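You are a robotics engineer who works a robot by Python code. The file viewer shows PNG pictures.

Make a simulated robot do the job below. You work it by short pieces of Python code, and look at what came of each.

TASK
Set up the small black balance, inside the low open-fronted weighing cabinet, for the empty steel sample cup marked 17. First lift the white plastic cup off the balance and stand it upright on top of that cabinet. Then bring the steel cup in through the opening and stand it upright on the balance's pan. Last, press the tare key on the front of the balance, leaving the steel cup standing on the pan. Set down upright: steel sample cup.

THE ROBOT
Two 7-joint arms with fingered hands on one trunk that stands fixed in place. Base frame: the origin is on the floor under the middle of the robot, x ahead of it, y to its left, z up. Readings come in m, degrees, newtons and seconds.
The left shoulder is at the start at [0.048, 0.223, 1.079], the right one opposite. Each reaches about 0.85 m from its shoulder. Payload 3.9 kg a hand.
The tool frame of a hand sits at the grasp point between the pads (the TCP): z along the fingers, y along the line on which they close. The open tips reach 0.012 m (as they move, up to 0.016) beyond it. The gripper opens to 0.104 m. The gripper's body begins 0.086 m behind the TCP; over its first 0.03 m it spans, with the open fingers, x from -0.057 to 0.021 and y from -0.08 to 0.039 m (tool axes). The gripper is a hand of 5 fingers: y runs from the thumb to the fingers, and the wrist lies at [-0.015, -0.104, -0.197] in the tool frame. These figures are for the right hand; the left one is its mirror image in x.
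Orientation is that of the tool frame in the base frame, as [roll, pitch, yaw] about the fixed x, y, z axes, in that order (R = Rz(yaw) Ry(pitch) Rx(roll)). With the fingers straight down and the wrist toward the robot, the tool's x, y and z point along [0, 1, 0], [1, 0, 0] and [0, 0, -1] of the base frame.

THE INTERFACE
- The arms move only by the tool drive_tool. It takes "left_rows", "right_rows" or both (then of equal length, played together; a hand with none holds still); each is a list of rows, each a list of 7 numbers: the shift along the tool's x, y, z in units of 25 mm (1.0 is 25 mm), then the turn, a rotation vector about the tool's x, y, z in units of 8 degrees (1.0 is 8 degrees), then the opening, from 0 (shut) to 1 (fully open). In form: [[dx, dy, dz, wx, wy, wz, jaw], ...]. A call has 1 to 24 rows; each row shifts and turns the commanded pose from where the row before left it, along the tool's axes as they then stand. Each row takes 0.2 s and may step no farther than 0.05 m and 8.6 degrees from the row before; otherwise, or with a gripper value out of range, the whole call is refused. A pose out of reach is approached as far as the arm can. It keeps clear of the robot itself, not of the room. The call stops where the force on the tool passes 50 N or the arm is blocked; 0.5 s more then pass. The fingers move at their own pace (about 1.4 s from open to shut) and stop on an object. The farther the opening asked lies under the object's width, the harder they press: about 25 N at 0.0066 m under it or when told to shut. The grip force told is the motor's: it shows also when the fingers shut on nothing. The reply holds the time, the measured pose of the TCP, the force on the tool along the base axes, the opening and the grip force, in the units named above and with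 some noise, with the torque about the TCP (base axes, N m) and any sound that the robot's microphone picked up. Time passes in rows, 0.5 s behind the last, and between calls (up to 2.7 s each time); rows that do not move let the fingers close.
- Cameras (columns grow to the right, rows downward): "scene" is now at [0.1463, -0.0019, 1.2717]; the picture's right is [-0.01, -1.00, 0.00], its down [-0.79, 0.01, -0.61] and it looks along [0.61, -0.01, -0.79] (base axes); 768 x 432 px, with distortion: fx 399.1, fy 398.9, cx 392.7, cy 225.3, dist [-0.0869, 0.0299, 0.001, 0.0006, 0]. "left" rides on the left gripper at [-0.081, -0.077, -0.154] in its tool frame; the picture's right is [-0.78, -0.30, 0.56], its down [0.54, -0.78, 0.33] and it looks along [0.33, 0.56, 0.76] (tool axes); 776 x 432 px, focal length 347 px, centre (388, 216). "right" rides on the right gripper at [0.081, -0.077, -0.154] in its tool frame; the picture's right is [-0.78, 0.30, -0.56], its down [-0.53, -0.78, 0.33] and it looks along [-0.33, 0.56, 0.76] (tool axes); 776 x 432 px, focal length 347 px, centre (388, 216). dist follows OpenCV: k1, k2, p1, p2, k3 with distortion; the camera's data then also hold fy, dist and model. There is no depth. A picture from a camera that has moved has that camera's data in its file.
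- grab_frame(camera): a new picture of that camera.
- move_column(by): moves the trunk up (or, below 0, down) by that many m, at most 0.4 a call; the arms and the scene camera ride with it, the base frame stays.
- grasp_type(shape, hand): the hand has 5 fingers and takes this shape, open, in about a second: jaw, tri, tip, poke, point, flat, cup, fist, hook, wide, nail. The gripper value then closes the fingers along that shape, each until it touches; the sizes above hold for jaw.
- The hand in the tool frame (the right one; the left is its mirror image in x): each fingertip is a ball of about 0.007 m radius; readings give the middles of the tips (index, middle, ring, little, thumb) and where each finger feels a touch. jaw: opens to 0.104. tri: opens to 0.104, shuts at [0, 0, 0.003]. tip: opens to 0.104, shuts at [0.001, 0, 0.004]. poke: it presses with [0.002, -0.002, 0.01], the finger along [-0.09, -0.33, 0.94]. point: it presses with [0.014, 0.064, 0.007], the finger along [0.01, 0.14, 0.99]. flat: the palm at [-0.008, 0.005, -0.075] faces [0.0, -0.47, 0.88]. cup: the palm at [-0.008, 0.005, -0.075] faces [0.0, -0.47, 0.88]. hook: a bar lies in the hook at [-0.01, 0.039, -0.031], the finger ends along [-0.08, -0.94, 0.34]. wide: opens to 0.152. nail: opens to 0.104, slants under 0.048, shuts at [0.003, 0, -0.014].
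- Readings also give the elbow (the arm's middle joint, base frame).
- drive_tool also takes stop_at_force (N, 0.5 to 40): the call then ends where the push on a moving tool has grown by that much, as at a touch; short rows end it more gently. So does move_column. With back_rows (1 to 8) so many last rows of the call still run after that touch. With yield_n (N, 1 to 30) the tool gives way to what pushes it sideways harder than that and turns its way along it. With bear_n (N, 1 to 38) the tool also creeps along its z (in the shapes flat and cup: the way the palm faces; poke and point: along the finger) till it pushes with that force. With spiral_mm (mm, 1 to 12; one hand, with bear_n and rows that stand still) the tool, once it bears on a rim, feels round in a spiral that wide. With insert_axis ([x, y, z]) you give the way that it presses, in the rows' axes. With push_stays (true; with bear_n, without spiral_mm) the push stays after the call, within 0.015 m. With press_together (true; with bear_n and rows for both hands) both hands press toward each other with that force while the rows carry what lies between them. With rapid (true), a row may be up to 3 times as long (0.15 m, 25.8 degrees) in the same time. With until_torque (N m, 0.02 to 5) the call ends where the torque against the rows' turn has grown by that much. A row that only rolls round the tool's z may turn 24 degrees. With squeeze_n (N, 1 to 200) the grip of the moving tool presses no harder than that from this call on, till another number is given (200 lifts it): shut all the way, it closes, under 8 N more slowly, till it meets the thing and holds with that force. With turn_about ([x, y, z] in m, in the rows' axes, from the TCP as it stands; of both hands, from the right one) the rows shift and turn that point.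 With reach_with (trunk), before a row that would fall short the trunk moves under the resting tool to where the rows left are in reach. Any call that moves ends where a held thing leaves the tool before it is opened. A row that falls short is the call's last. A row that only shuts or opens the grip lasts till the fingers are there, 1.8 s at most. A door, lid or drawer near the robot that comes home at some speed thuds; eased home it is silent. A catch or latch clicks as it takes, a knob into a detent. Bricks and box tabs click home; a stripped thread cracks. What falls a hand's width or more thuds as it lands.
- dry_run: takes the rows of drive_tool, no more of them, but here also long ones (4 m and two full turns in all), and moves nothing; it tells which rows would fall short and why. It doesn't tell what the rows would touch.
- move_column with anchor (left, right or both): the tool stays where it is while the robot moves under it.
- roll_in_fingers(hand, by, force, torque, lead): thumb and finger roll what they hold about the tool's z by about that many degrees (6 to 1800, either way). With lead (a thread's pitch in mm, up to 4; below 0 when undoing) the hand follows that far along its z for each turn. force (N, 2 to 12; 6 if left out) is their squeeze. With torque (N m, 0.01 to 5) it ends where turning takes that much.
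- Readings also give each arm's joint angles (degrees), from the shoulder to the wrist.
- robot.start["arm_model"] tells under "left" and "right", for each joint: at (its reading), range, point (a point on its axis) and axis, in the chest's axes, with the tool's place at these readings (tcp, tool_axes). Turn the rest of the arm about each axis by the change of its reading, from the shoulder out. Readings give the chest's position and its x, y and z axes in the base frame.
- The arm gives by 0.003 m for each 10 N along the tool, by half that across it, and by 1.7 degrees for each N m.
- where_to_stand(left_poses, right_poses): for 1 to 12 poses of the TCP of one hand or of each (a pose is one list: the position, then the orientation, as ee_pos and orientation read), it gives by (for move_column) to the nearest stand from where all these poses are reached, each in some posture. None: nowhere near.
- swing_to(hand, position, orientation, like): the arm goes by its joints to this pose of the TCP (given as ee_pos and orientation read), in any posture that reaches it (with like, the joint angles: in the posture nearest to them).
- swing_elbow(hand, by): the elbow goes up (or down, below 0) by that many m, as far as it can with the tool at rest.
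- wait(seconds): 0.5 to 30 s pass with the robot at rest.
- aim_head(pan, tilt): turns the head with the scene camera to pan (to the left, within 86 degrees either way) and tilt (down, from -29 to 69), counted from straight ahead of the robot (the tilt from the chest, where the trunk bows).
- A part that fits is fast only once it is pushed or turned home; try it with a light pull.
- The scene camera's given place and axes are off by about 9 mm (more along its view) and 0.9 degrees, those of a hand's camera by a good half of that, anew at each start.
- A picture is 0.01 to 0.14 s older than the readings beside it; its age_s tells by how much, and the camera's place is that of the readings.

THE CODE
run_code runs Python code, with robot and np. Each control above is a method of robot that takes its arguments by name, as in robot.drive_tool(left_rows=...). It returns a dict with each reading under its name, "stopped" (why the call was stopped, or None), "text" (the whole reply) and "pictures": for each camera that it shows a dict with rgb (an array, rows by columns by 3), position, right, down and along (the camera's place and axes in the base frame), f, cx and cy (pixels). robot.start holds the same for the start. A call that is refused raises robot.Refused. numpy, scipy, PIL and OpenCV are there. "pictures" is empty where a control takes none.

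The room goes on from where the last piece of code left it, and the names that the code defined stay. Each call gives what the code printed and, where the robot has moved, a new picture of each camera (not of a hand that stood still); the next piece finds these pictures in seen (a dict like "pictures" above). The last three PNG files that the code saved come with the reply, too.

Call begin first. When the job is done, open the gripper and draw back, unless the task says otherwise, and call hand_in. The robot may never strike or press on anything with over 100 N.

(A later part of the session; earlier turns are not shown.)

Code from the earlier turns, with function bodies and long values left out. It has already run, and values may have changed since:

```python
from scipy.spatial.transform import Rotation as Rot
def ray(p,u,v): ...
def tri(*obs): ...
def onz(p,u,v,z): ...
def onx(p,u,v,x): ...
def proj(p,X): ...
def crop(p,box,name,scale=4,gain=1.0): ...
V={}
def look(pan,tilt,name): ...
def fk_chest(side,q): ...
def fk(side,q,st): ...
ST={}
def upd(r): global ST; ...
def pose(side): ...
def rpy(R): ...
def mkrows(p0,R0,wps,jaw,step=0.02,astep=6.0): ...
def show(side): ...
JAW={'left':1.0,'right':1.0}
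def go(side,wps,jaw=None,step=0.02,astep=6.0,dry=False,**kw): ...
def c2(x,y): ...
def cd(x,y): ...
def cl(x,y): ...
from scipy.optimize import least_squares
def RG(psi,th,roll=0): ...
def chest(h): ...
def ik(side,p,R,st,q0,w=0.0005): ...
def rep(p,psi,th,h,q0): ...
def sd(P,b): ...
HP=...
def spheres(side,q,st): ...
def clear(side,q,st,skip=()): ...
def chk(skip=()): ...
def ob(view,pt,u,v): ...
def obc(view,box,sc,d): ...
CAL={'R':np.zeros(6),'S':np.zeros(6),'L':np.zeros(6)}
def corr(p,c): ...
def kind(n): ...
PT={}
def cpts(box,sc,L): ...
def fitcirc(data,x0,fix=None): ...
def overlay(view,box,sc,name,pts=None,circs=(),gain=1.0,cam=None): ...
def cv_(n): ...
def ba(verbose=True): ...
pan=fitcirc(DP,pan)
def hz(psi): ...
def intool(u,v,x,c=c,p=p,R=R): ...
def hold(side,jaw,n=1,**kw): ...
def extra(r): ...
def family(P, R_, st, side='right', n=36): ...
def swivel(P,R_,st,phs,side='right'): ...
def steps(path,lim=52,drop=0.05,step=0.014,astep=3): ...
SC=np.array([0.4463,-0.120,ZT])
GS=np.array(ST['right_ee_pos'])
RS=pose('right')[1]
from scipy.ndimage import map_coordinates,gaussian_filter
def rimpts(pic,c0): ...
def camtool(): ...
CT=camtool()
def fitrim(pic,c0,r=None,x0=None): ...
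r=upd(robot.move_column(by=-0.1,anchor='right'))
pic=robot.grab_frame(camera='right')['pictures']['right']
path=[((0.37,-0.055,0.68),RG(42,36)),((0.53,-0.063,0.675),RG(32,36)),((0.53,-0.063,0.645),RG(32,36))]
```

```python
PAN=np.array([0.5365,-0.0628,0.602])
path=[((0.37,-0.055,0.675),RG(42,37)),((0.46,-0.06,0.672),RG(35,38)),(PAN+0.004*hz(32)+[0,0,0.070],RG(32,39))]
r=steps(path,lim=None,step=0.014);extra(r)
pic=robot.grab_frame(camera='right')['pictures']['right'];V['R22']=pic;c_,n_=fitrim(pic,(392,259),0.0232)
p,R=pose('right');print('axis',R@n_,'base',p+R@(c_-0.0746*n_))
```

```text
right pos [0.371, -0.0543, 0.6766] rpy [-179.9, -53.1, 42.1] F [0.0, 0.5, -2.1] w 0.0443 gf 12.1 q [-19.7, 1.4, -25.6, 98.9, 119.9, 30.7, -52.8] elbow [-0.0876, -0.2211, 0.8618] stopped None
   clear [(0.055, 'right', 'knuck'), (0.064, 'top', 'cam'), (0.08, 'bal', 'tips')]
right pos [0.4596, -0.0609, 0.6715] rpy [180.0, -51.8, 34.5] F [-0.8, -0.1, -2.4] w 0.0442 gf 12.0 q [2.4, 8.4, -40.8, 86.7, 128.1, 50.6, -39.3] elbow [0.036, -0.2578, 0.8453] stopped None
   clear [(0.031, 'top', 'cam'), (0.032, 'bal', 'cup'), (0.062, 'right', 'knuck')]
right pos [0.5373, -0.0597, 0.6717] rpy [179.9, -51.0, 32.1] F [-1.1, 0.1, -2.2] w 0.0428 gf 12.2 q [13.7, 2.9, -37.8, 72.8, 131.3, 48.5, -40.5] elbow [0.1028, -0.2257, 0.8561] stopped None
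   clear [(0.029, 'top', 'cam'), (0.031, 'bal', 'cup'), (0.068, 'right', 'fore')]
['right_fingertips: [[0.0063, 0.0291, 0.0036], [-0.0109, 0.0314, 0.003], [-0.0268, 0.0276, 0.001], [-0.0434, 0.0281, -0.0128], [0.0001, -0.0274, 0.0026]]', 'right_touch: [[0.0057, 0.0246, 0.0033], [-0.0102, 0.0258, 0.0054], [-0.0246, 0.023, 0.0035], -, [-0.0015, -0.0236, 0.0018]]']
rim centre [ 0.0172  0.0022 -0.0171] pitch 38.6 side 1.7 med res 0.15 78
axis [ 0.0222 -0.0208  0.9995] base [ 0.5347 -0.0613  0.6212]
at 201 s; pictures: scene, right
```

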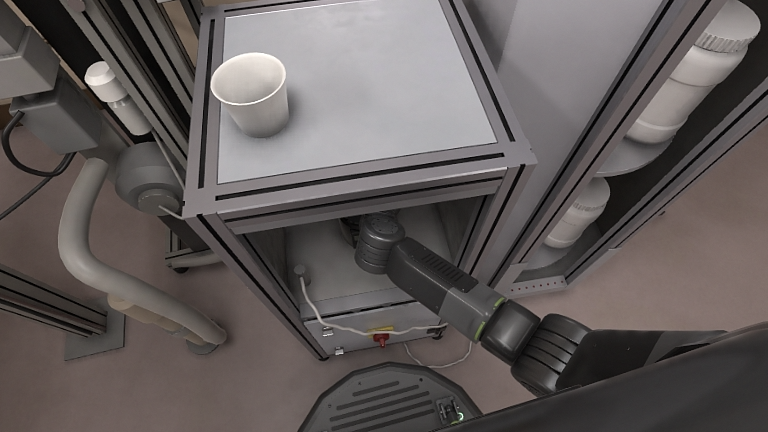

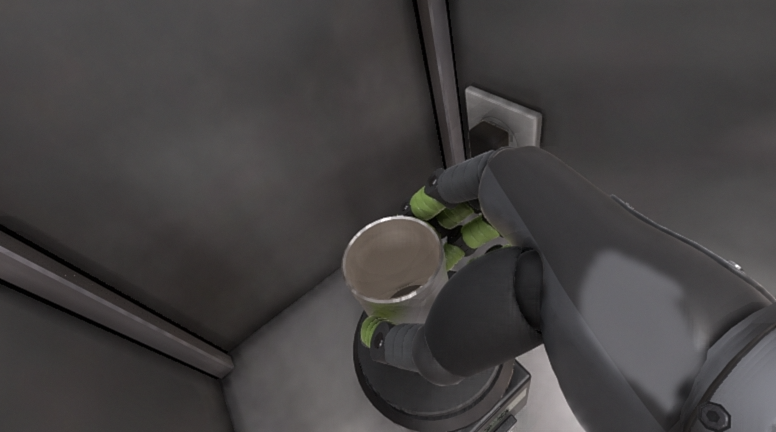

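```python
ax=R@n_;Rc=Rot.align_vectors([[0,0,1]],[ax])[0].as_matrix();Rn=Rc@R
pn=PAN-Rn@(c_-0.0746*n_);print(pn,rpy(Rn))
r=go('right',[(pn+[0,0,0.008],Rn)],step=0.004,astep=1,stop_at_force=3)
if not r['stopped']:
    r=go('right',[(pn+[0,0,-0.006],Rn)],step=0.0012,stop_at_force=2.2)
extra(r)
r=upd(robot.wait(seconds=0.6));print(ST.get('right_mean force'),ST['right_ee_pos'])
pic=robot.grab_frame(camera='right')['pictures']['right'];V['R23']=pic;c_,n_=fitrim(pic,(392,259),0.0232)
p,R=pose('right');print('axis',R@n_,'base',p+R@(c_-0.0746*n_))
```

```text
[ 0.538  -0.0601  0.6525] [177.2002 -51.4138  34.2044]
right pos [0.5393, -0.0608, 0.6612] rpy [178.1, -51.5, 33.5] F [0.0, -0.2, -1.7] w 0.0428 gf 12.4 q [14.6, 2.9, -39.4, 69.3, 127.9, 47.8, -35.8] elbow [0.1035, -0.2261, 0.8561] stopped None
right pos [0.5378, -0.061, 0.6518] rpy [176.7, -51.3, 34.7] F [0.2, 0.1, -0.9] w 0.0432 gf 12.3 q [14.9, 2.3, -39.7, 66.7, 125.5, 47.1, -33.6] elbow [0.1091, -0.2255, 0.8569] stopped stopped in row 10 (right hand): the force on the tool changed by as much as was asked; the commanded pose now lies on the row's line, as far along as the tool got
['right_fingertips: [[0.0063, 0.0291, 0.0036], [-0.0109, 0.0314, 0.003], [-0.0269, 0.0282, 0.0004], [-0.0434, 0.0281, -0.0128], [0.0008, -0.0288, 0.0032]]', 'right_touch: [[0.0065, 0.0253, 0.0017], [-0.0102, 0.026, 0.0044], [-0.0248, 0.0233, 0.0037], -, [-0.0003, -0.0229, 0.0024]]']
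[0.12, 0.61, -1.24] [0.5379, -0.0611, 0.6517]
rim centre [ 0.0177  0.0023 -0.017 ] pitch 37.9 side 1.5 med res 0.13 69
axis [0.0081 0.016  0.9998] base [ 0.5362 -0.0646  0.6016]
at 206 s; pictures: scene, right
```

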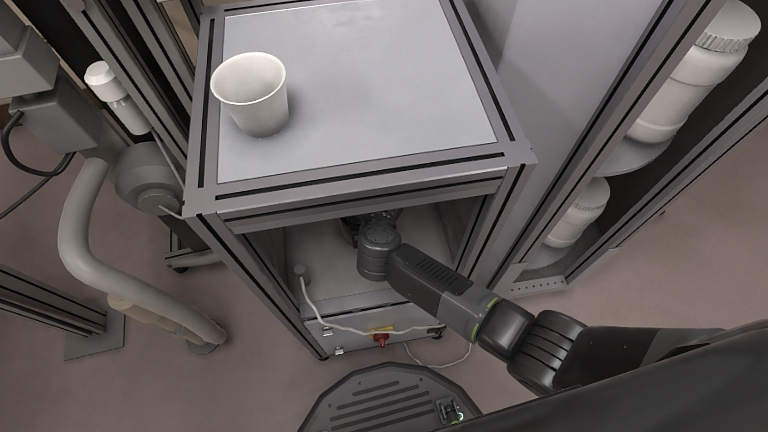

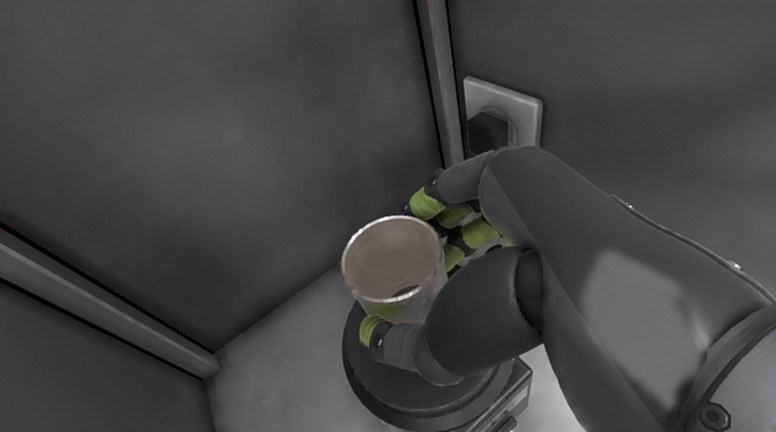

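```python
p,R=pose('right')
r=upd(robot.drive_tool(right_rows=[list(R.T@[0,0,-0.0006]/0.025)+[0,0,0,0.36]]+[[0,0,0,0,0,0,0.36]]*2));print(ST.get('right_mean force'),ST['right_ee_pos'])
rows=[[0,0,0,0,0,0,j] for j in (0.44,0.48,0.53,0.6,0.75,0.9,0.9)]
r=upd(robot.drive_tool(right_rows=rows));JAW['right']=0.9;show('right');extra(r)
pic=robot.grab_frame(camera='right')['pictures']['right'];V['R24']=pic;c_,n_=fitrim(pic,(392,259),0.0232)
p,R=pose('right');print('axis',R@n_,'base',p+R@(c_-0.0746*n_))
```

```text
[-0.33, -0.42, -0.35] [0.538, -0.0606, 0.6514]
right pos [0.539, -0.0601, 0.6503] rpy [176.8, -51.3, 34.5] F [0.5, 0.2, 0.2] w 0.0951 gf 0.0 q [15.0, 2.2, -39.7, 66.2, 125.2, 47.0, -33.2] elbow [0.1099, -0.2232, 0.8558] stopped None
['right_fingertips: [[0.0073, 0.0544, 0.0042], [-0.0107, 0.0541, 0.004], [-0.028, 0.0539, 0.0007], [-0.0429, 0.0524, -0.0156], [0.0, -0.0545, 0.0027]]']
rim centre [ 0.0187  0.0022 -0.0179] pitch 37.5 side 1.5 med res 0.15 78
axis [0.0129 0.0188 0.9997] base [ 0.5368 -0.0638  0.6015]
at 209 s; pictures: scene, right
```

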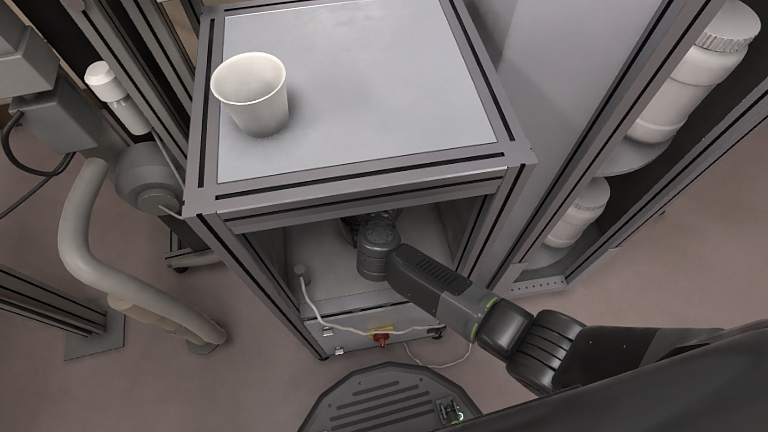

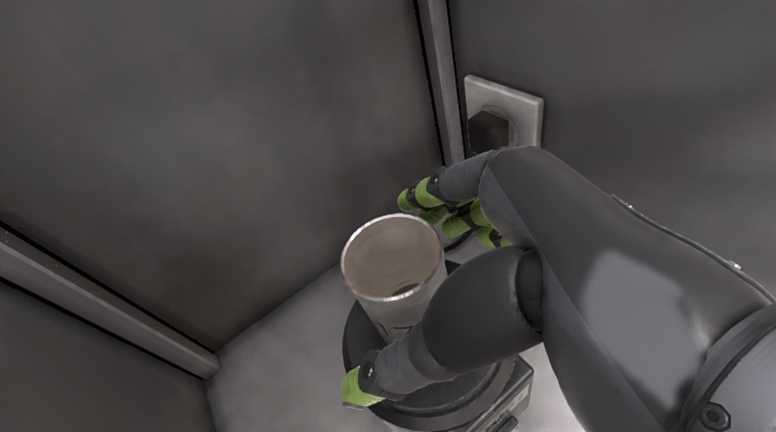

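```python
p,R=pose('right')
r=go('right',[(p-0.055*hz(32)+[0,0,0.006],R)],step=0.008,stop_at_force=3);chk()
r=go('right',[((0.42,-0.075,0.66),RG(32,28)),((0.36,-0.06,0.66),RG(35,20))],step=0.012,astep=3);chk()
V['R25']=robot.grab_frame(camera='right')['pictures']['right']
overlay('R25',(220,150,480,400),5,'a.png',[PT['key']],[pan,(0.5368,-0.0638,0.602,0.025),(0.5368,-0.0638,0.674,0.026)],gain=1.5)
```

```text
right pos [0.4925, -0.0896, 0.6574] rpy [176.7, -51.3, 34.6] F [-0.1, 0.3, 0.2] w 0.0952 gf 0.1 q [6.5, 8.2, -38.9, 79.4, 126.5, 48.8, -36.1] elbow [0.06, -0.2574, 0.8464] stopped None
   clear [(0.016, 'bal', 'cup'), (0.038, 'right', 'knuck'), (0.047, 'top', 'cam')]
right pos [0.3606, -0.0627, 0.6608] rpy [-179.9, -70.3, 35.1] F [-1.0, 0.3, 0.8] w 0.0955 gf 0.1 q [-9.4, 14.5, -47.9, 84.5, 91.5, 49.8, 6.5] elbow [-0.0316, -0.2884, 0.8552] stopped None
   clear [(0.056, 'right', 'knuck'), (0.079, 'bal', 'tips'), (0.123, 'top', 'cam')]
at 216 s; pictures: scene, right, a.png
```

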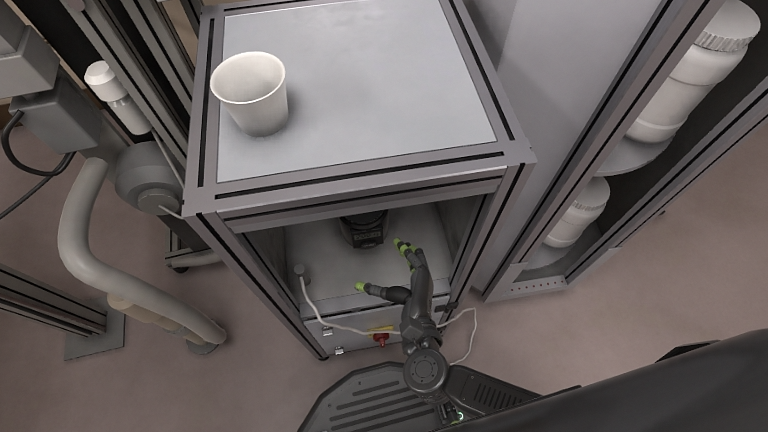

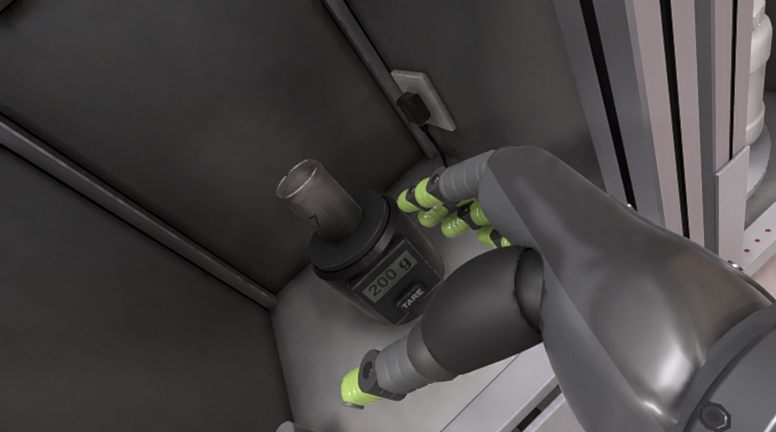

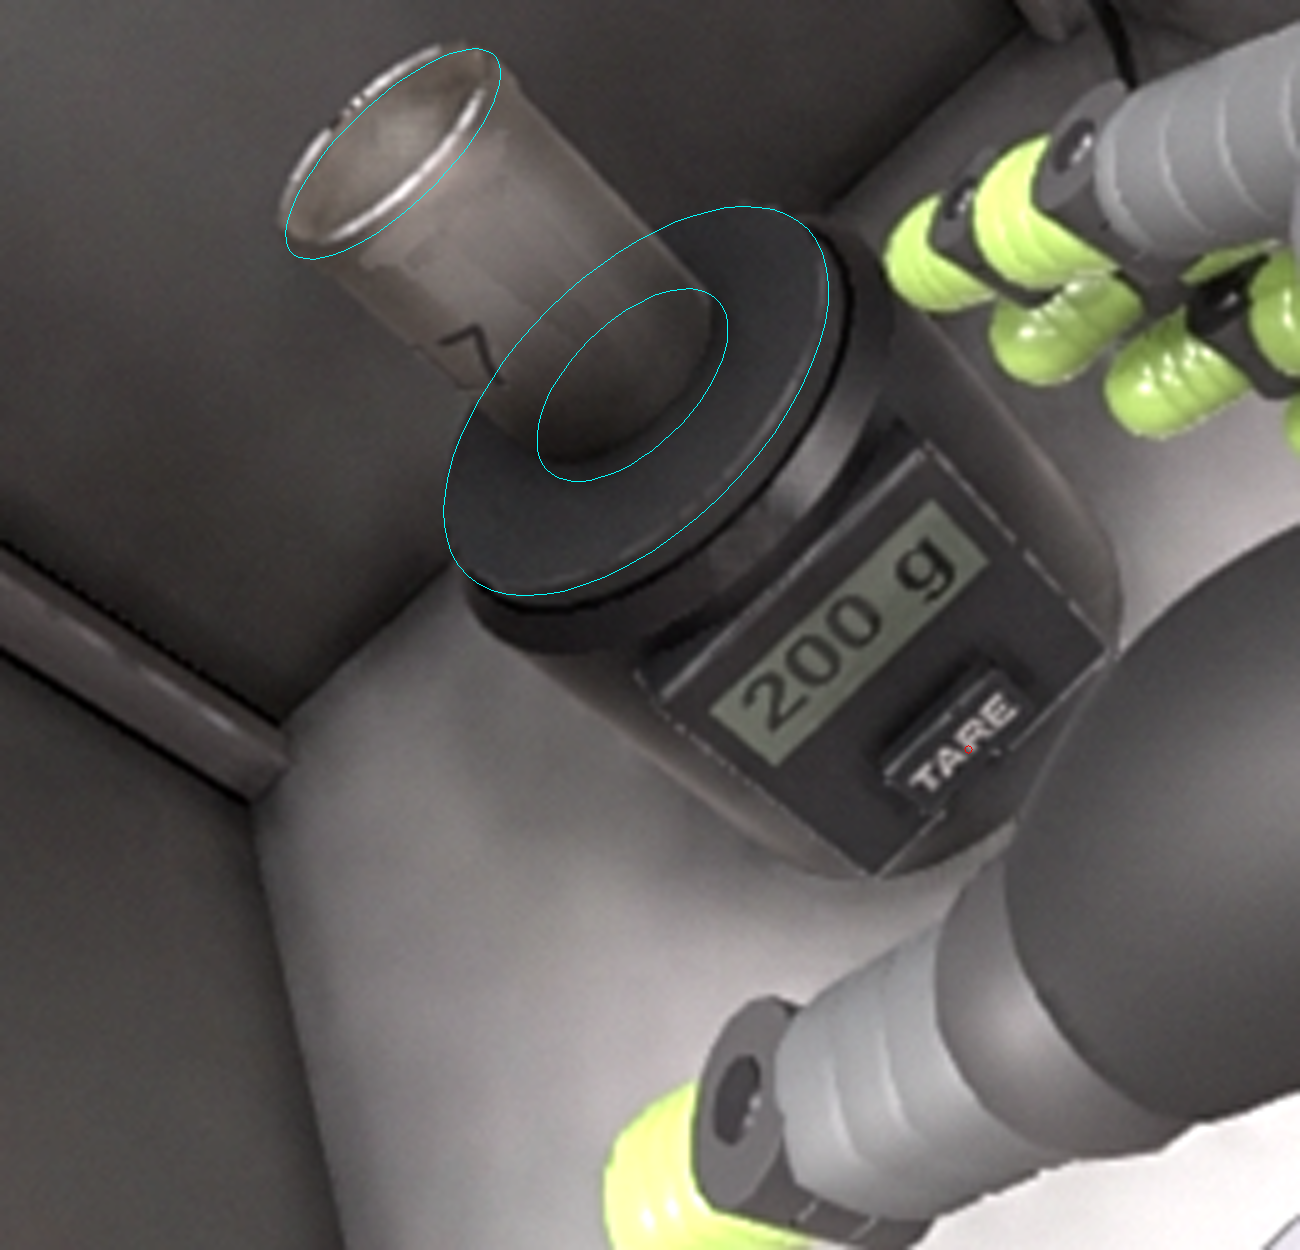

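```python
obc('R25',(220,150),5,{'key':(963,745),'dTL':(709,710),'dBL':(776,767),'dTR':(932,499),'dBR':(990,558),'panelBL':(873,877),'panelTL':(657,700),'panelTR':(925,452),'kTL':(885,780),'kTR':(992,668),'kBL':(925,815)})
obc('R10',(200,180),5,{'key':(1118,1150),'dBL':(873,1219),'kTL':(1022,1208),'kTR':(1172,1060)})
obc('R8',(300,150),7,{'kTL':(706,1012),'kTR':(843,933),'kBL':(738,1058)})
ba(False)
for n in ('key','kTL','kTR','kBL','dTL','dTR','dBL','dBR','panelBL','sillL','sillR'): print(n,PT[n])
r=upd(robot.grasp_type(shape='point',hand='right'));r=upd(robot.wait(seconds=1.5));print(r['right_fingertips'],r['right_width']);print([l for l in r['text'].split('\n') if 'allow' in l])
```

```text
rms px 0.25 max 1.0
{'R': (array([-0.0034, -0.0009,  0.0026]), array([-0.15, -0.09,  0.02])), 'S': (array([-0.0096, -0.0012,  0.0133]), array([ 0.15, -0.5 , -0.17])), 'L': (array([ 0.0004,  0.0035, -0.0028]), array([-0.1 ,  0.08,  0.08]))}
key [ 0.4702 -0.0583  0.5253]
kTL [ 0.4721 -0.0432  0.5325]
kTR [ 0.467  -0.0739  0.537 ]
kBL [ 0.469  -0.043   0.5206]
dTL [ 0.477  -0.0305  0.5749]
dTR [ 0.474  -0.088   0.5732]
dBL [ 0.4769 -0.0302  0.5522]
dBR [ 0.4719 -0.0884  0.5535]
panelBL [ 0.4808 -0.0249  0.5065]
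sillL [0.3885 0.1217 0.4811]
sillR [ 0.3617 -0.2142  0.4942]
[[0.0134, 0.0632, 0.0005], [-0.0104, -0.0071, -0.0571], [-0.0242, -0.0092, -0.0618], [-0.0376, -0.0095, -0.0669], [0.0166, 0.0306, -0.0271]] 0.0961
[]
at 219 s; pictures: scene
```

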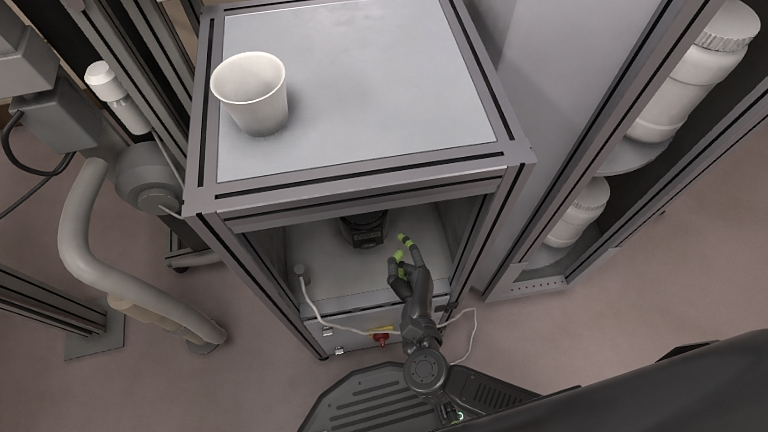

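```python
KEY=np.array([0.470,-0.0583,0.5265]);TIP=np.array([0.014,0.064,0.007]);U=np.array([np.cos(np.radians(-3.5)),np.sin(np.radians(-3.5)),0])
def at(tip,R): return (np.array(tip)-R@TIP,R)
HP[:]=[('tip',[0.0134,0.0632,0.0005],0.007),('index',[0.013,0.058,-0.04],0.01),('thumb',[0.0166,0.0306,-0.027],0.009),('pip',[-0.046,0.035,-0.04],0.012),
 ('knuck',[0.012,0.048,-0.08],0.013),('knuck',[-0.046,0.044,-0.08],0.013),('palm',[-0.017,-0.005,-0.1],0.042),('palm',[-0.017,-0.04,-0.115],0.042),('flange',[-0.015,-0.07,-0.153],0.045),('cam',[0.081,-0.077,-0.154],0.035)]
for psi,th,ro in [(12,12,80),(12,12,70),(10,15,60)]:
    Rk=RG(psi,th,ro)
    path=[at((0.39,-0.07,0.60),Rk),at(KEY-0.04*U,Rk),at(KEY+0.005*U,Rk)]
    print(psi,th,ro,'finger dir',Rk@[0.01,0.14,0.99]);go('right',path,dry=True,step=0.03,astep=8)
    q=np.array(ST['right_joint angles'])
    for P,R_ in path:
        q,e,a=ik('right',P,R_,ST,q);print('   ',q.round(0),round(e,3),fk('right',q,ST)[2][[3,5]].round(2).tolist(),clear('right',q,ST))
```

```text
12 12 80 finger dir [ 0.9266  0.162  -0.339 ]
every row is in reach
right fingertips at the last pose, as now bent (base frame): [[0.467, -0.058, 0.528], [0.418, -0.032, 0.604], [0.411, -0.019, 0.604], [0.403, -0.007, 0.604], [0.447, -0.06, 0.565]]
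    [-11.  -0. -32.  95. 148.  49.  25.] 0.0 [[-0.04, -0.21, 0.85], [0.22, -0.05, 0.8]] [(0.058, 'right', 'cam'), (0.081, 'bal', 'tip'), (0.094, 'top', 'cam')]
    [ -1.  -5. -30.  70. 141.  37.  34.] 0.0 [[0.02, -0.18, 0.85], [0.26, -0.03, 0.73]] [(0.032, 'base', 'tip'), (0.042, 'bal', 'tip'), (0.057, 'right', 'cam')]
    [  7.  -6. -29.  63. 145.  35.  33.] 0.0 [[0.06, -0.18, 0.85], [0.3, -0.04, 0.73]] [(-0.003, 'bal', 'tip'), (0.032, 'base', 'tip'), (0.056, 'right', 'cam')]
12 12 70 finger dir [ 0.9331  0.1398 -0.3312]
every row is in reach
right fingertips at the last pose, as now bent (base frame): [[0.467, -0.058, 0.528], [0.414, -0.022, 0.597], [0.407, -0.009, 0.595], [0.399, 0.002, 0.592], [0.446, -0.054, 0.564]]
    [-11.  -4. -33.  90. 135.  50.  24.] 0.0 [[-0.04, -0.19, 0.85], [0.21, -0.02, 0.79]] [(0.081, 'bal', 'tip'), (0.083, 'right', 'cam'), (0.093, 'top', 'cam')]
    [  0.  -8. -31.  64. 127.  40.  39.] 0.0 [[0.03, -0.16, 0.85], [0.25, -0.01, 0.71]] [(0.031, 'base', 'tip'), (0.042, 'bal', 'tip'), (0.084, 'post', 'pip')]
    [  8.  -9. -30.  57. 130.  38.  38.] 0.0 [[0.07, -0.16, 0.85], [0.29, -0.01, 0.71]] [(-0.003, 'bal', 'tip'), (0.031, 'base', 'tip'), (0.075, 'post', 'pip')]
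10 15 60 finger dir [ 0.9258  0.0834 -0.3685]
every row is in reach
right fingertips at the last pose, as now bent (base frame): [[0.467, -0.058, 0.528], [0.415, -0.01, 0.59], [0.408, 0.002, 0.586], [0.4, 0.012, 0.582], [0.447, -0.048, 0.564]]
    [-10. -10. -32.  84. 124.  54.  23.] 0.0 [[-0.03, -0.16, 0.86], [0.21, 0.01, 0.78]] [(0.081, 'bal', 'tip'), (0.087, 'top', 'cam'), (0.105, 'base', 'tip')]
    [  3. -13. -32.  56. 118.  46.  40.] 0.0 [[0.04, -0.14, 0.86], [0.25, 0.02, 0.71]] [(0.032, 'base', 'tip'), (0.042, 'bal', 'tip'), (0.082, 'left', 'palm')]
    [ 11. -14. -30.  47. 120.  44.  41.] 0.0 [[0.09, -0.13, 0.86], [0.3, 0.02, 0.71]] [(-0.003, 'bal', 'tip'), (0.032, 'base', 'tip'), (0.065, 'left', 'fore')]
at 219 s; pictures: scene
```

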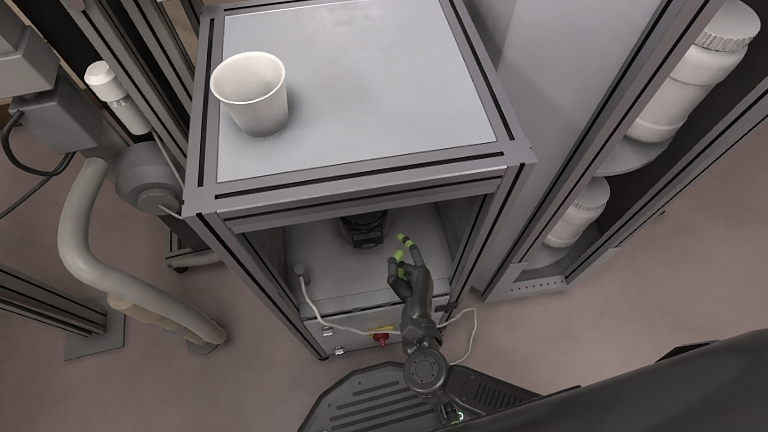

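```python
Rk=RG(10,9,75);print(Rk@[0.01,0.14,0.99])
path=[at((0.39,-0.06,0.60),Rk),at(KEY-0.05*U+[0,0,0.01],Rk),at(KEY-0.03*U,Rk)]
d=go('right',path+[at(KEY+0.005*U,Rk)],dry=True,step=0.03,astep=8)
if 'every row' in d['text']:
    r=go('right',path[:1],step=0.012,astep=4);chk()
    r=go('right',path[1:],step=0.008,stop_at_force=4);chk()
    p,R=pose('right');print('tip',p+R@TIP)
    V['R26']=robot.grab_frame(camera='right')['pictures']['right']
    overlay('R26',(280,80,540,320),5,'a.png',[PT['key'],list(p+R@np.array(ST['right_fingertips'][0]))+[0.007]],[pan],gain=1.5)
```

```text
[ 0.9505  0.121  -0.2859]
every row is in reach
right fingertips at the last pose, as now bent (base frame): [[0.467, -0.058, 0.528], [0.413, -0.026, 0.598], [0.407, -0.012, 0.596], [0.399, -0.001, 0.595], [0.445, -0.056, 0.563]]
right pos [0.3856, -0.0281, 0.6584] rpy [-99.4, -14.7, -77.6] F [0.1, 0.5, -0.1] w 0.0961 gf 0.1 q [-9.2, -1.3, -37.4, 90.0, 135.1, 50.2, 35.8] elbow [-0.0285, -0.2026, 0.8478] stopped None
   clear [(0.082, 'bal', 'tip'), (0.088, 'right', 'cam'), (0.104, 'top', 'cam')]
right pos [0.4375, -0.0251, 0.5842] rpy [-99.5, -14.7, -77.5] F [-0.8, -0.2, 0.5] w 0.0961 gf 0.1 q [6.2, -0.9, -44.4, 63.8, 133.8, 43.3, 54.7] elbow [0.057, -0.2008, 0.8482] stopped None
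   clear [(0.03, 'bal', 'tip'), (0.032, 'base', 'tip'), (0.074, 'right', 'cam')]
tip [ 0.4404 -0.055   0.5256]
at 228 s; pictures: scene, right, a.png
```

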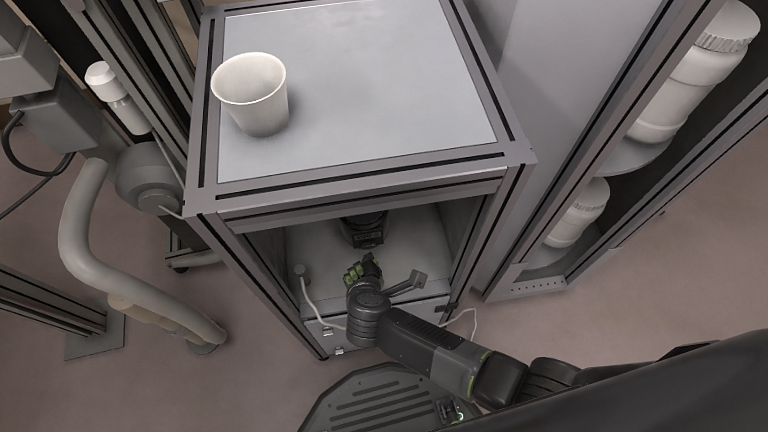

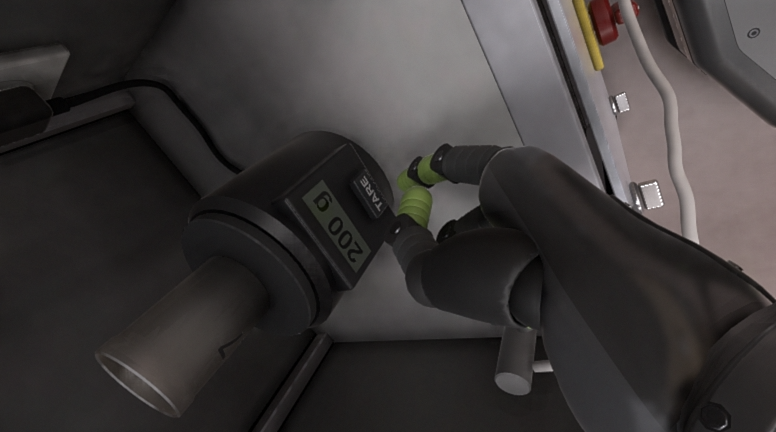

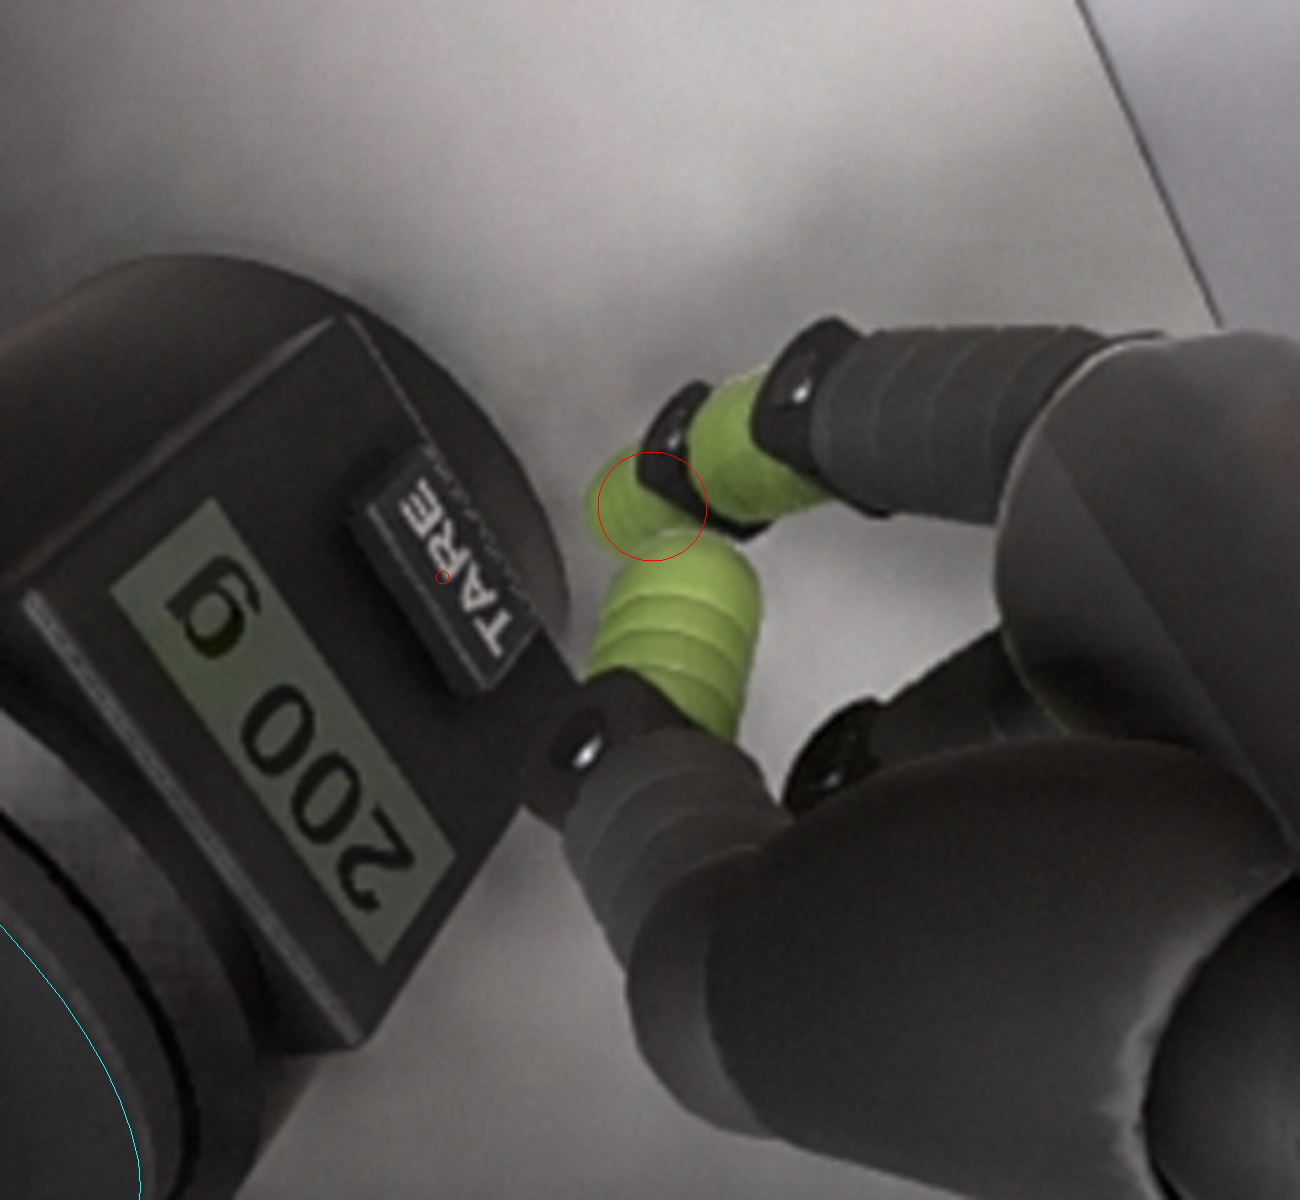

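```python
obc('R26',(280,80),5,{'key':(456,571),'dTL':(381,966),'dBL':(457,856),'dTR':(108,589),'dBR':(214,497),'panelTL':(357,1040),'panelTR':(27,597),'kTL':(480,690),'kTR':(369,506)})
ba(False);print(PT['key'],PT['kTL'],PT['kTR'],PT['dBL'],PT['dBR'])
o,d_=ray(CT,395,228);J=o+d_*(0.016-o[0])/d_[0];print('thumb joint',J,'rel tip',Rk@(J-TIP))
KEY=PT['key']+[0,0,0.001]
r=go('right',[at(KEY-0.007*U,Rk)],step=0.004,stop_at_force=3)
p,R=pose('right');print('tip',p+R@TIP,'key',KEY)
V['R27']=robot.grab_frame(camera='right')['pictures']['right']
overlay('R27',(300,110,500,300),6,'a.png',[PT['key'],list(p+R@np.array(ST['right_fingertips'][0]))+[0.007]],[pan],gain=1.7)
```

```text
rms px 0.27 max 1.1
{'R': (array([-0.0037, -0.0006,  0.0016]), array([-0.17, -0.06,  0.01])), 'S': (array([-0.0099, -0.0006,  0.0124]), array([ 0.16, -0.52, -0.18])), 'L': (array([ 0.0006,  0.0041, -0.003 ]), array([-0.11,  0.09,  0.09]))}
[ 0.4709 -0.0576  0.5232] [ 0.4722 -0.0428  0.5317] [ 0.4685 -0.0734  0.5332] [ 0.4776 -0.0292  0.5502] [ 0.4722 -0.0875  0.5514]
thumb joint [ 0.016   0.0224 -0.0094] rel tip [-0.0112  0.007   0.0427]
right pos [0.4629, -0.0289, 0.5832] rpy [-99.1, -14.8, -77.8] F [0.0, 0.5, -0.3] w 0.0961 gf 0.0 q [11.0, -0.5, -47.2, 59.4, 136.4, 42.9, 57.1] elbow [0.0837, -0.2048, 0.8512] stopped None
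tip [ 0.4661 -0.0589  0.5246] key [ 0.4709 -0.0576  0.5242]
at 230 s; pictures: scene, right, a.png
```

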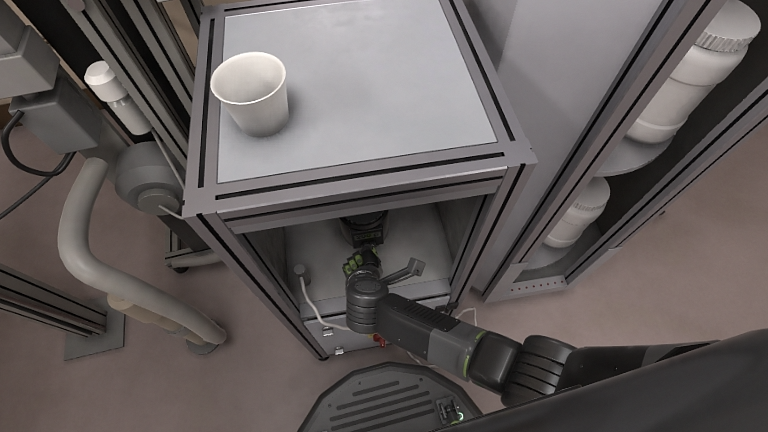

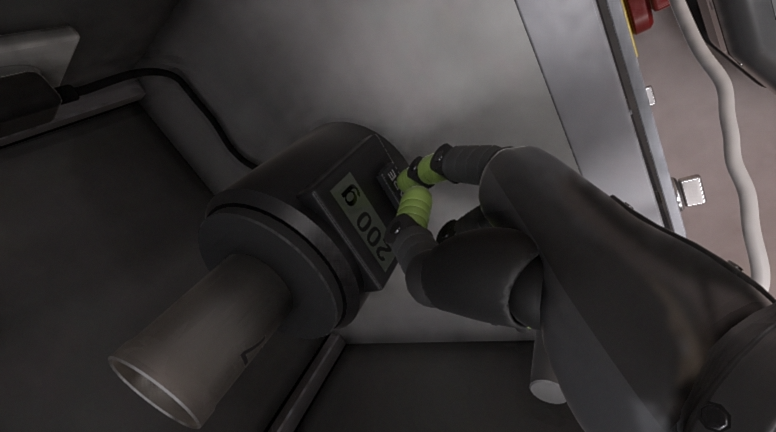

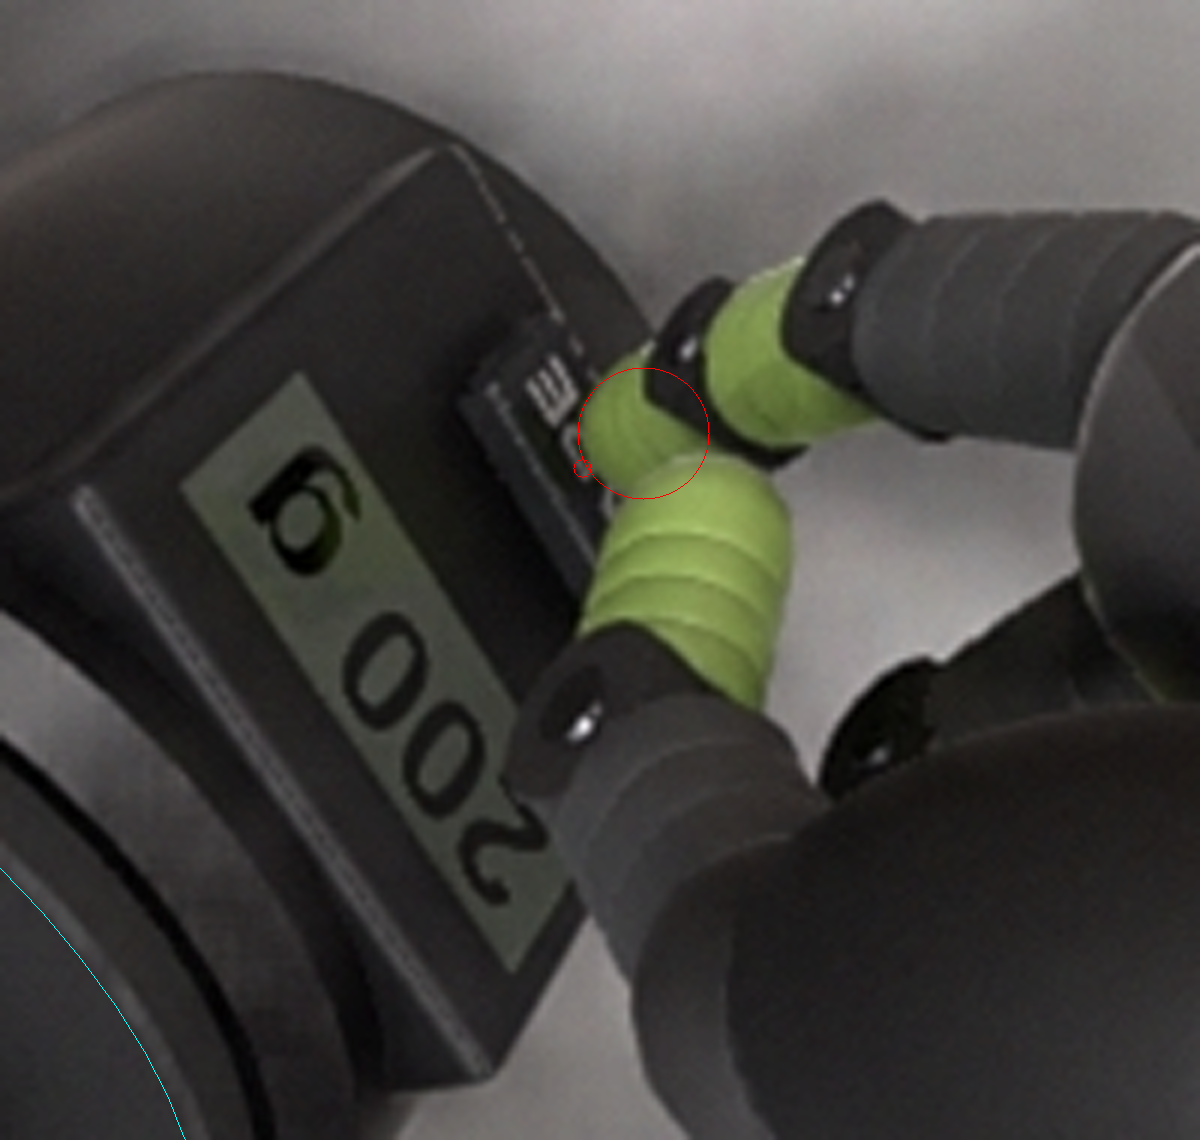

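```python
p,R=pose('right');u=R.T@U/0.025
rows=[[float(x) for x in u*0.001]+[0,0,0,JAW['right']]]*12+[[float(x) for x in -u*0.005]+[0,0,0,JAW['right']]]*4
r=upd(robot.drive_tool(right_rows=rows,stop_at_force=4,back_rows=4));print(r['text'])
p,R=pose('right');print('tip',p+R@TIP)
V['R28']=robot.grab_frame(camera='right')['pictures']['right']
crop(V['R28'],(260,110,460,300),'a.png',5,1.7)
```

```text
time_s: 234.1
left_ee_pos: [0.3002, 0.4178, 1.3295]
left_orientation: [-180.0, 0.1, 90.0]
left_contact_force: [1.1, 0.6, -0.7]
left_ft_torque: [0.0, -0.02, -0.01]
left_width: 0.1037
left_gripper_force: 0.0
left_shape: jaw
left_fingertips: [[-0.0059, 0.0584, 0.003], [0.0108, 0.0594, 0.0039], [0.0283, 0.0599, 0.0002], [0.0431, 0.0567, -0.0192], [-0.0004, -0.0592, 0.0016]]
left_joint angles: [154.2, 73.8, -87.5, 97.2, 101.0, -115.2, 26.1]
left_elbow: [0.0713, 0.5309, 1.2713]
right_ee_pos: [0.4496, -0.0271, 0.5832]
right_orientation: [-99.2, -14.9, -77.6]
right_contact_force: [0.0, -0.3, -0.5]
right_ft_torque: [0.0, 0.02, 0.02]
right_width: 0.0
right_gripper_force: 0.1
right_shape: point
right_fingertips: [[0.0134, 0.0632, 0.0005], [-0.0104, -0.0071, -0.0571], [-0.0242, -0.0092, -0.0618], [-0.0376, -0.0095, -0.0669], [0.0166, 0.0306, -0.0271]]
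right_joint angles: [8.9, -0.2, -46.9, 61.7, 135.4, 43.6, 56.7]
right_elbow: [0.0736, -0.2071, 0.849]
right joints allow a turn about the tool's z of: [120.0, -30.0]
a touch in row 11; it went on from row 13
trunk travel left (down, up): [-0.288, 0.103]
chest position: [-0.0188, 0.0032, 1.1734]
chest axes: [[0.9992, -0.0001, -0.0395], [0.0, 1.0, -0.0021], [0.0395, 0.0021, 0.9992]]
head pan, tilt: [-15.1, 60.0]
heard: click
tip [ 0.4528 -0.0572  0.5247]
at 234 s; pictures: scene, right, a.png
```

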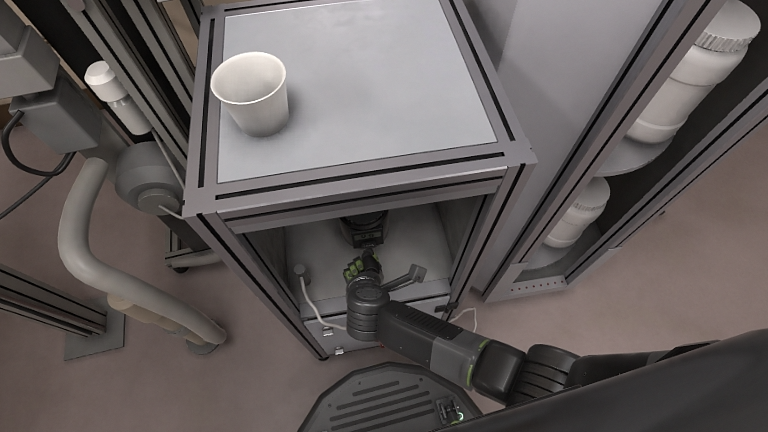

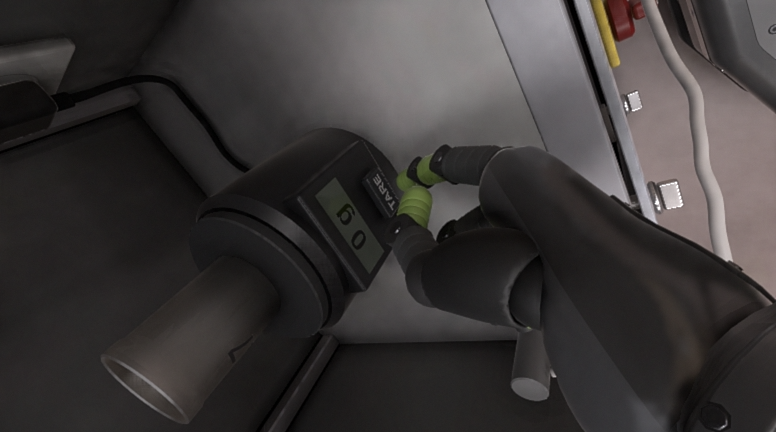

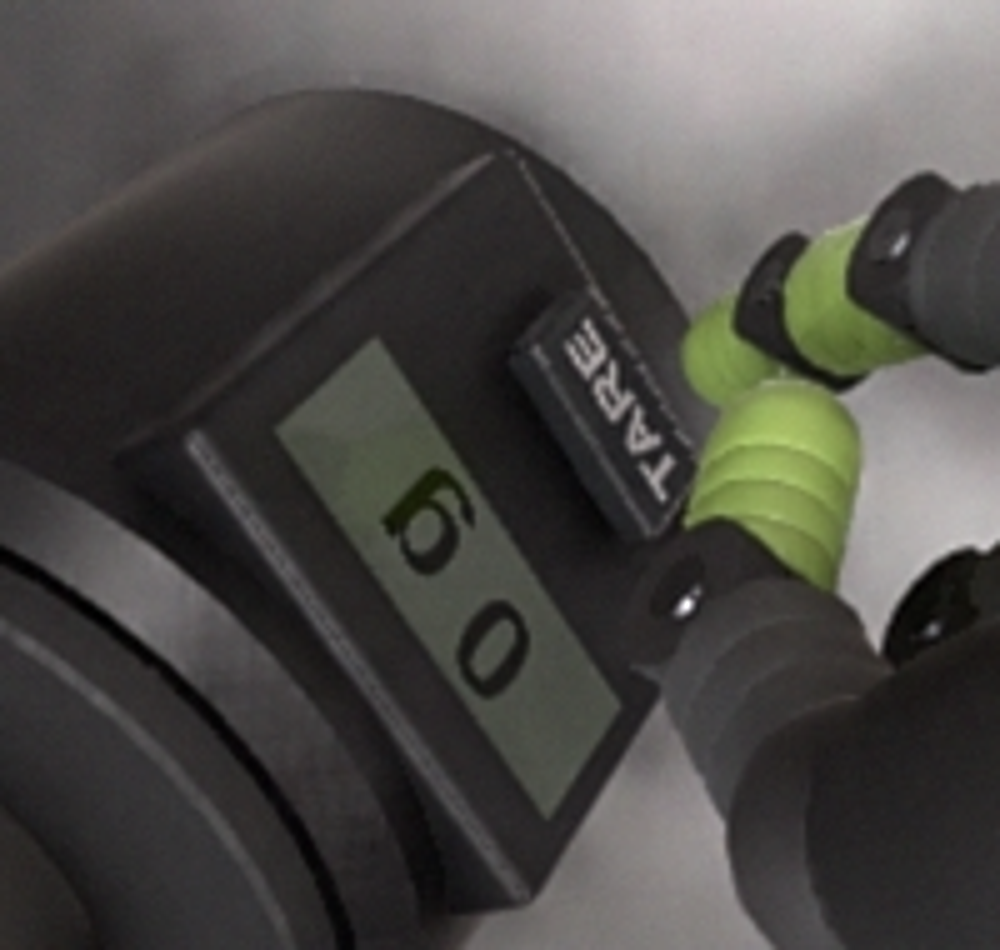

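```python
r=go('right',[at((0.42,-0.056,0.54),Rk),at((0.39,-0.06,0.60),Rk)],step=0.01);chk()
r=go('right',[((0.35,-0.06,0.68),RG(38,22))],step=0.012,astep=4);chk()
r=go('right',[((0.29,-0.08,0.72),RG(50,25))],step=0.012,astep=3);chk()
r=upd(robot.grasp_type(shape='jaw',hand='right'));r=hold('right',1.0,6)
V['R29']=robot.grab_frame(camera='right')['pictures']['right']
overlay('R29',(280,130,480,330),6,'a.png',[PT['key']],[pan],gain=1.9)
r=go('right',[((0.225,-0.14,0.76),RG(66,25))],step=0.012,astep=3);chk();extra(r)
robot.aim_head(pan=-8,tilt=56)
```

```text
right pos [0.3863, -0.0296, 0.6578] rpy [-99.3, -15.0, -77.7] F [-0.1, 0.7, -0.5] w 0.0 gf 0.1 q [-2.8, 6.1, -48.3, 90.2, 138.9, 57.4, 45.5] elbow [0.008, -0.2425, 0.8449] stopped None
   clear [(0.083, 'bal', 'tip'), (0.088, 'right', 'cam'), (0.105, 'top', 'cam')]
right pos [0.35, -0.06, 0.6817] rpy [-179.4, -67.8, 37.5] F [-0.8, -0.1, -0.3] w 0.0 gf 0.1 q [2.6, 25.7, -69.2, 92.9, 110.0, 64.3, 1.7] elbow [0.0311, -0.3504, 0.8704] stopped None
   clear [(0.055, 'right', 'knuck'), (0.111, 'top', 'cam'), (0.113, 'bal', 'tip')]
right pos [0.29, -0.0797, 0.7178] rpy [179.3, -65.1, 50.4] F [-0.5, 0.1, -0.1] w 0.0 gf 0.0 q [-0.4, 40.2, -73.6, 109.2, 109.9, 60.3, -3.1] elbow [0.0161, -0.4199, 0.9103] stopped None
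   clear [(0.056, 'right', 'knuck'), (0.128, 'top', 'knuck'), (0.174, 'bal', 'tip')]
right pos [0.29, -0.0798, 0.7178] rpy [179.3, -65.0, 50.4] F [-0.8, -0.6, 0.5] w 0.103 gf 0.1 q [-0.4, 40.2, -73.6, 109.2, 109.9, 60.3, -3.1] elbow [0.0161, -0.4199, 0.9103] stopped None
right pos [0.2259, -0.1411, 0.7602] rpy [-179.5, -64.9, 65.6] F [1.5, 0.4, 0.1] w 0.103 gf 0.1 q [-2.8, 63.9, -77.0, 120.9, 96.7, 49.3, 11.0] elbow [0.0128, -0.5091, 1.01] stopped None
   clear [(0.055, 'right', 'index'), (0.11, 'top', 'knuck'), (0.221, 'tall', 'knuck')]
['right_fingertips: [[0.0063, 0.0548, 0.0044], [-0.0108, 0.0595, 0.004], [-0.0286, 0.0597, 0.0009], [-0.0422, 0.054, -0.0169], [0.0004, -0.0587, 0.002]]']
at 250 s; pictures: scene, right, a.png
```

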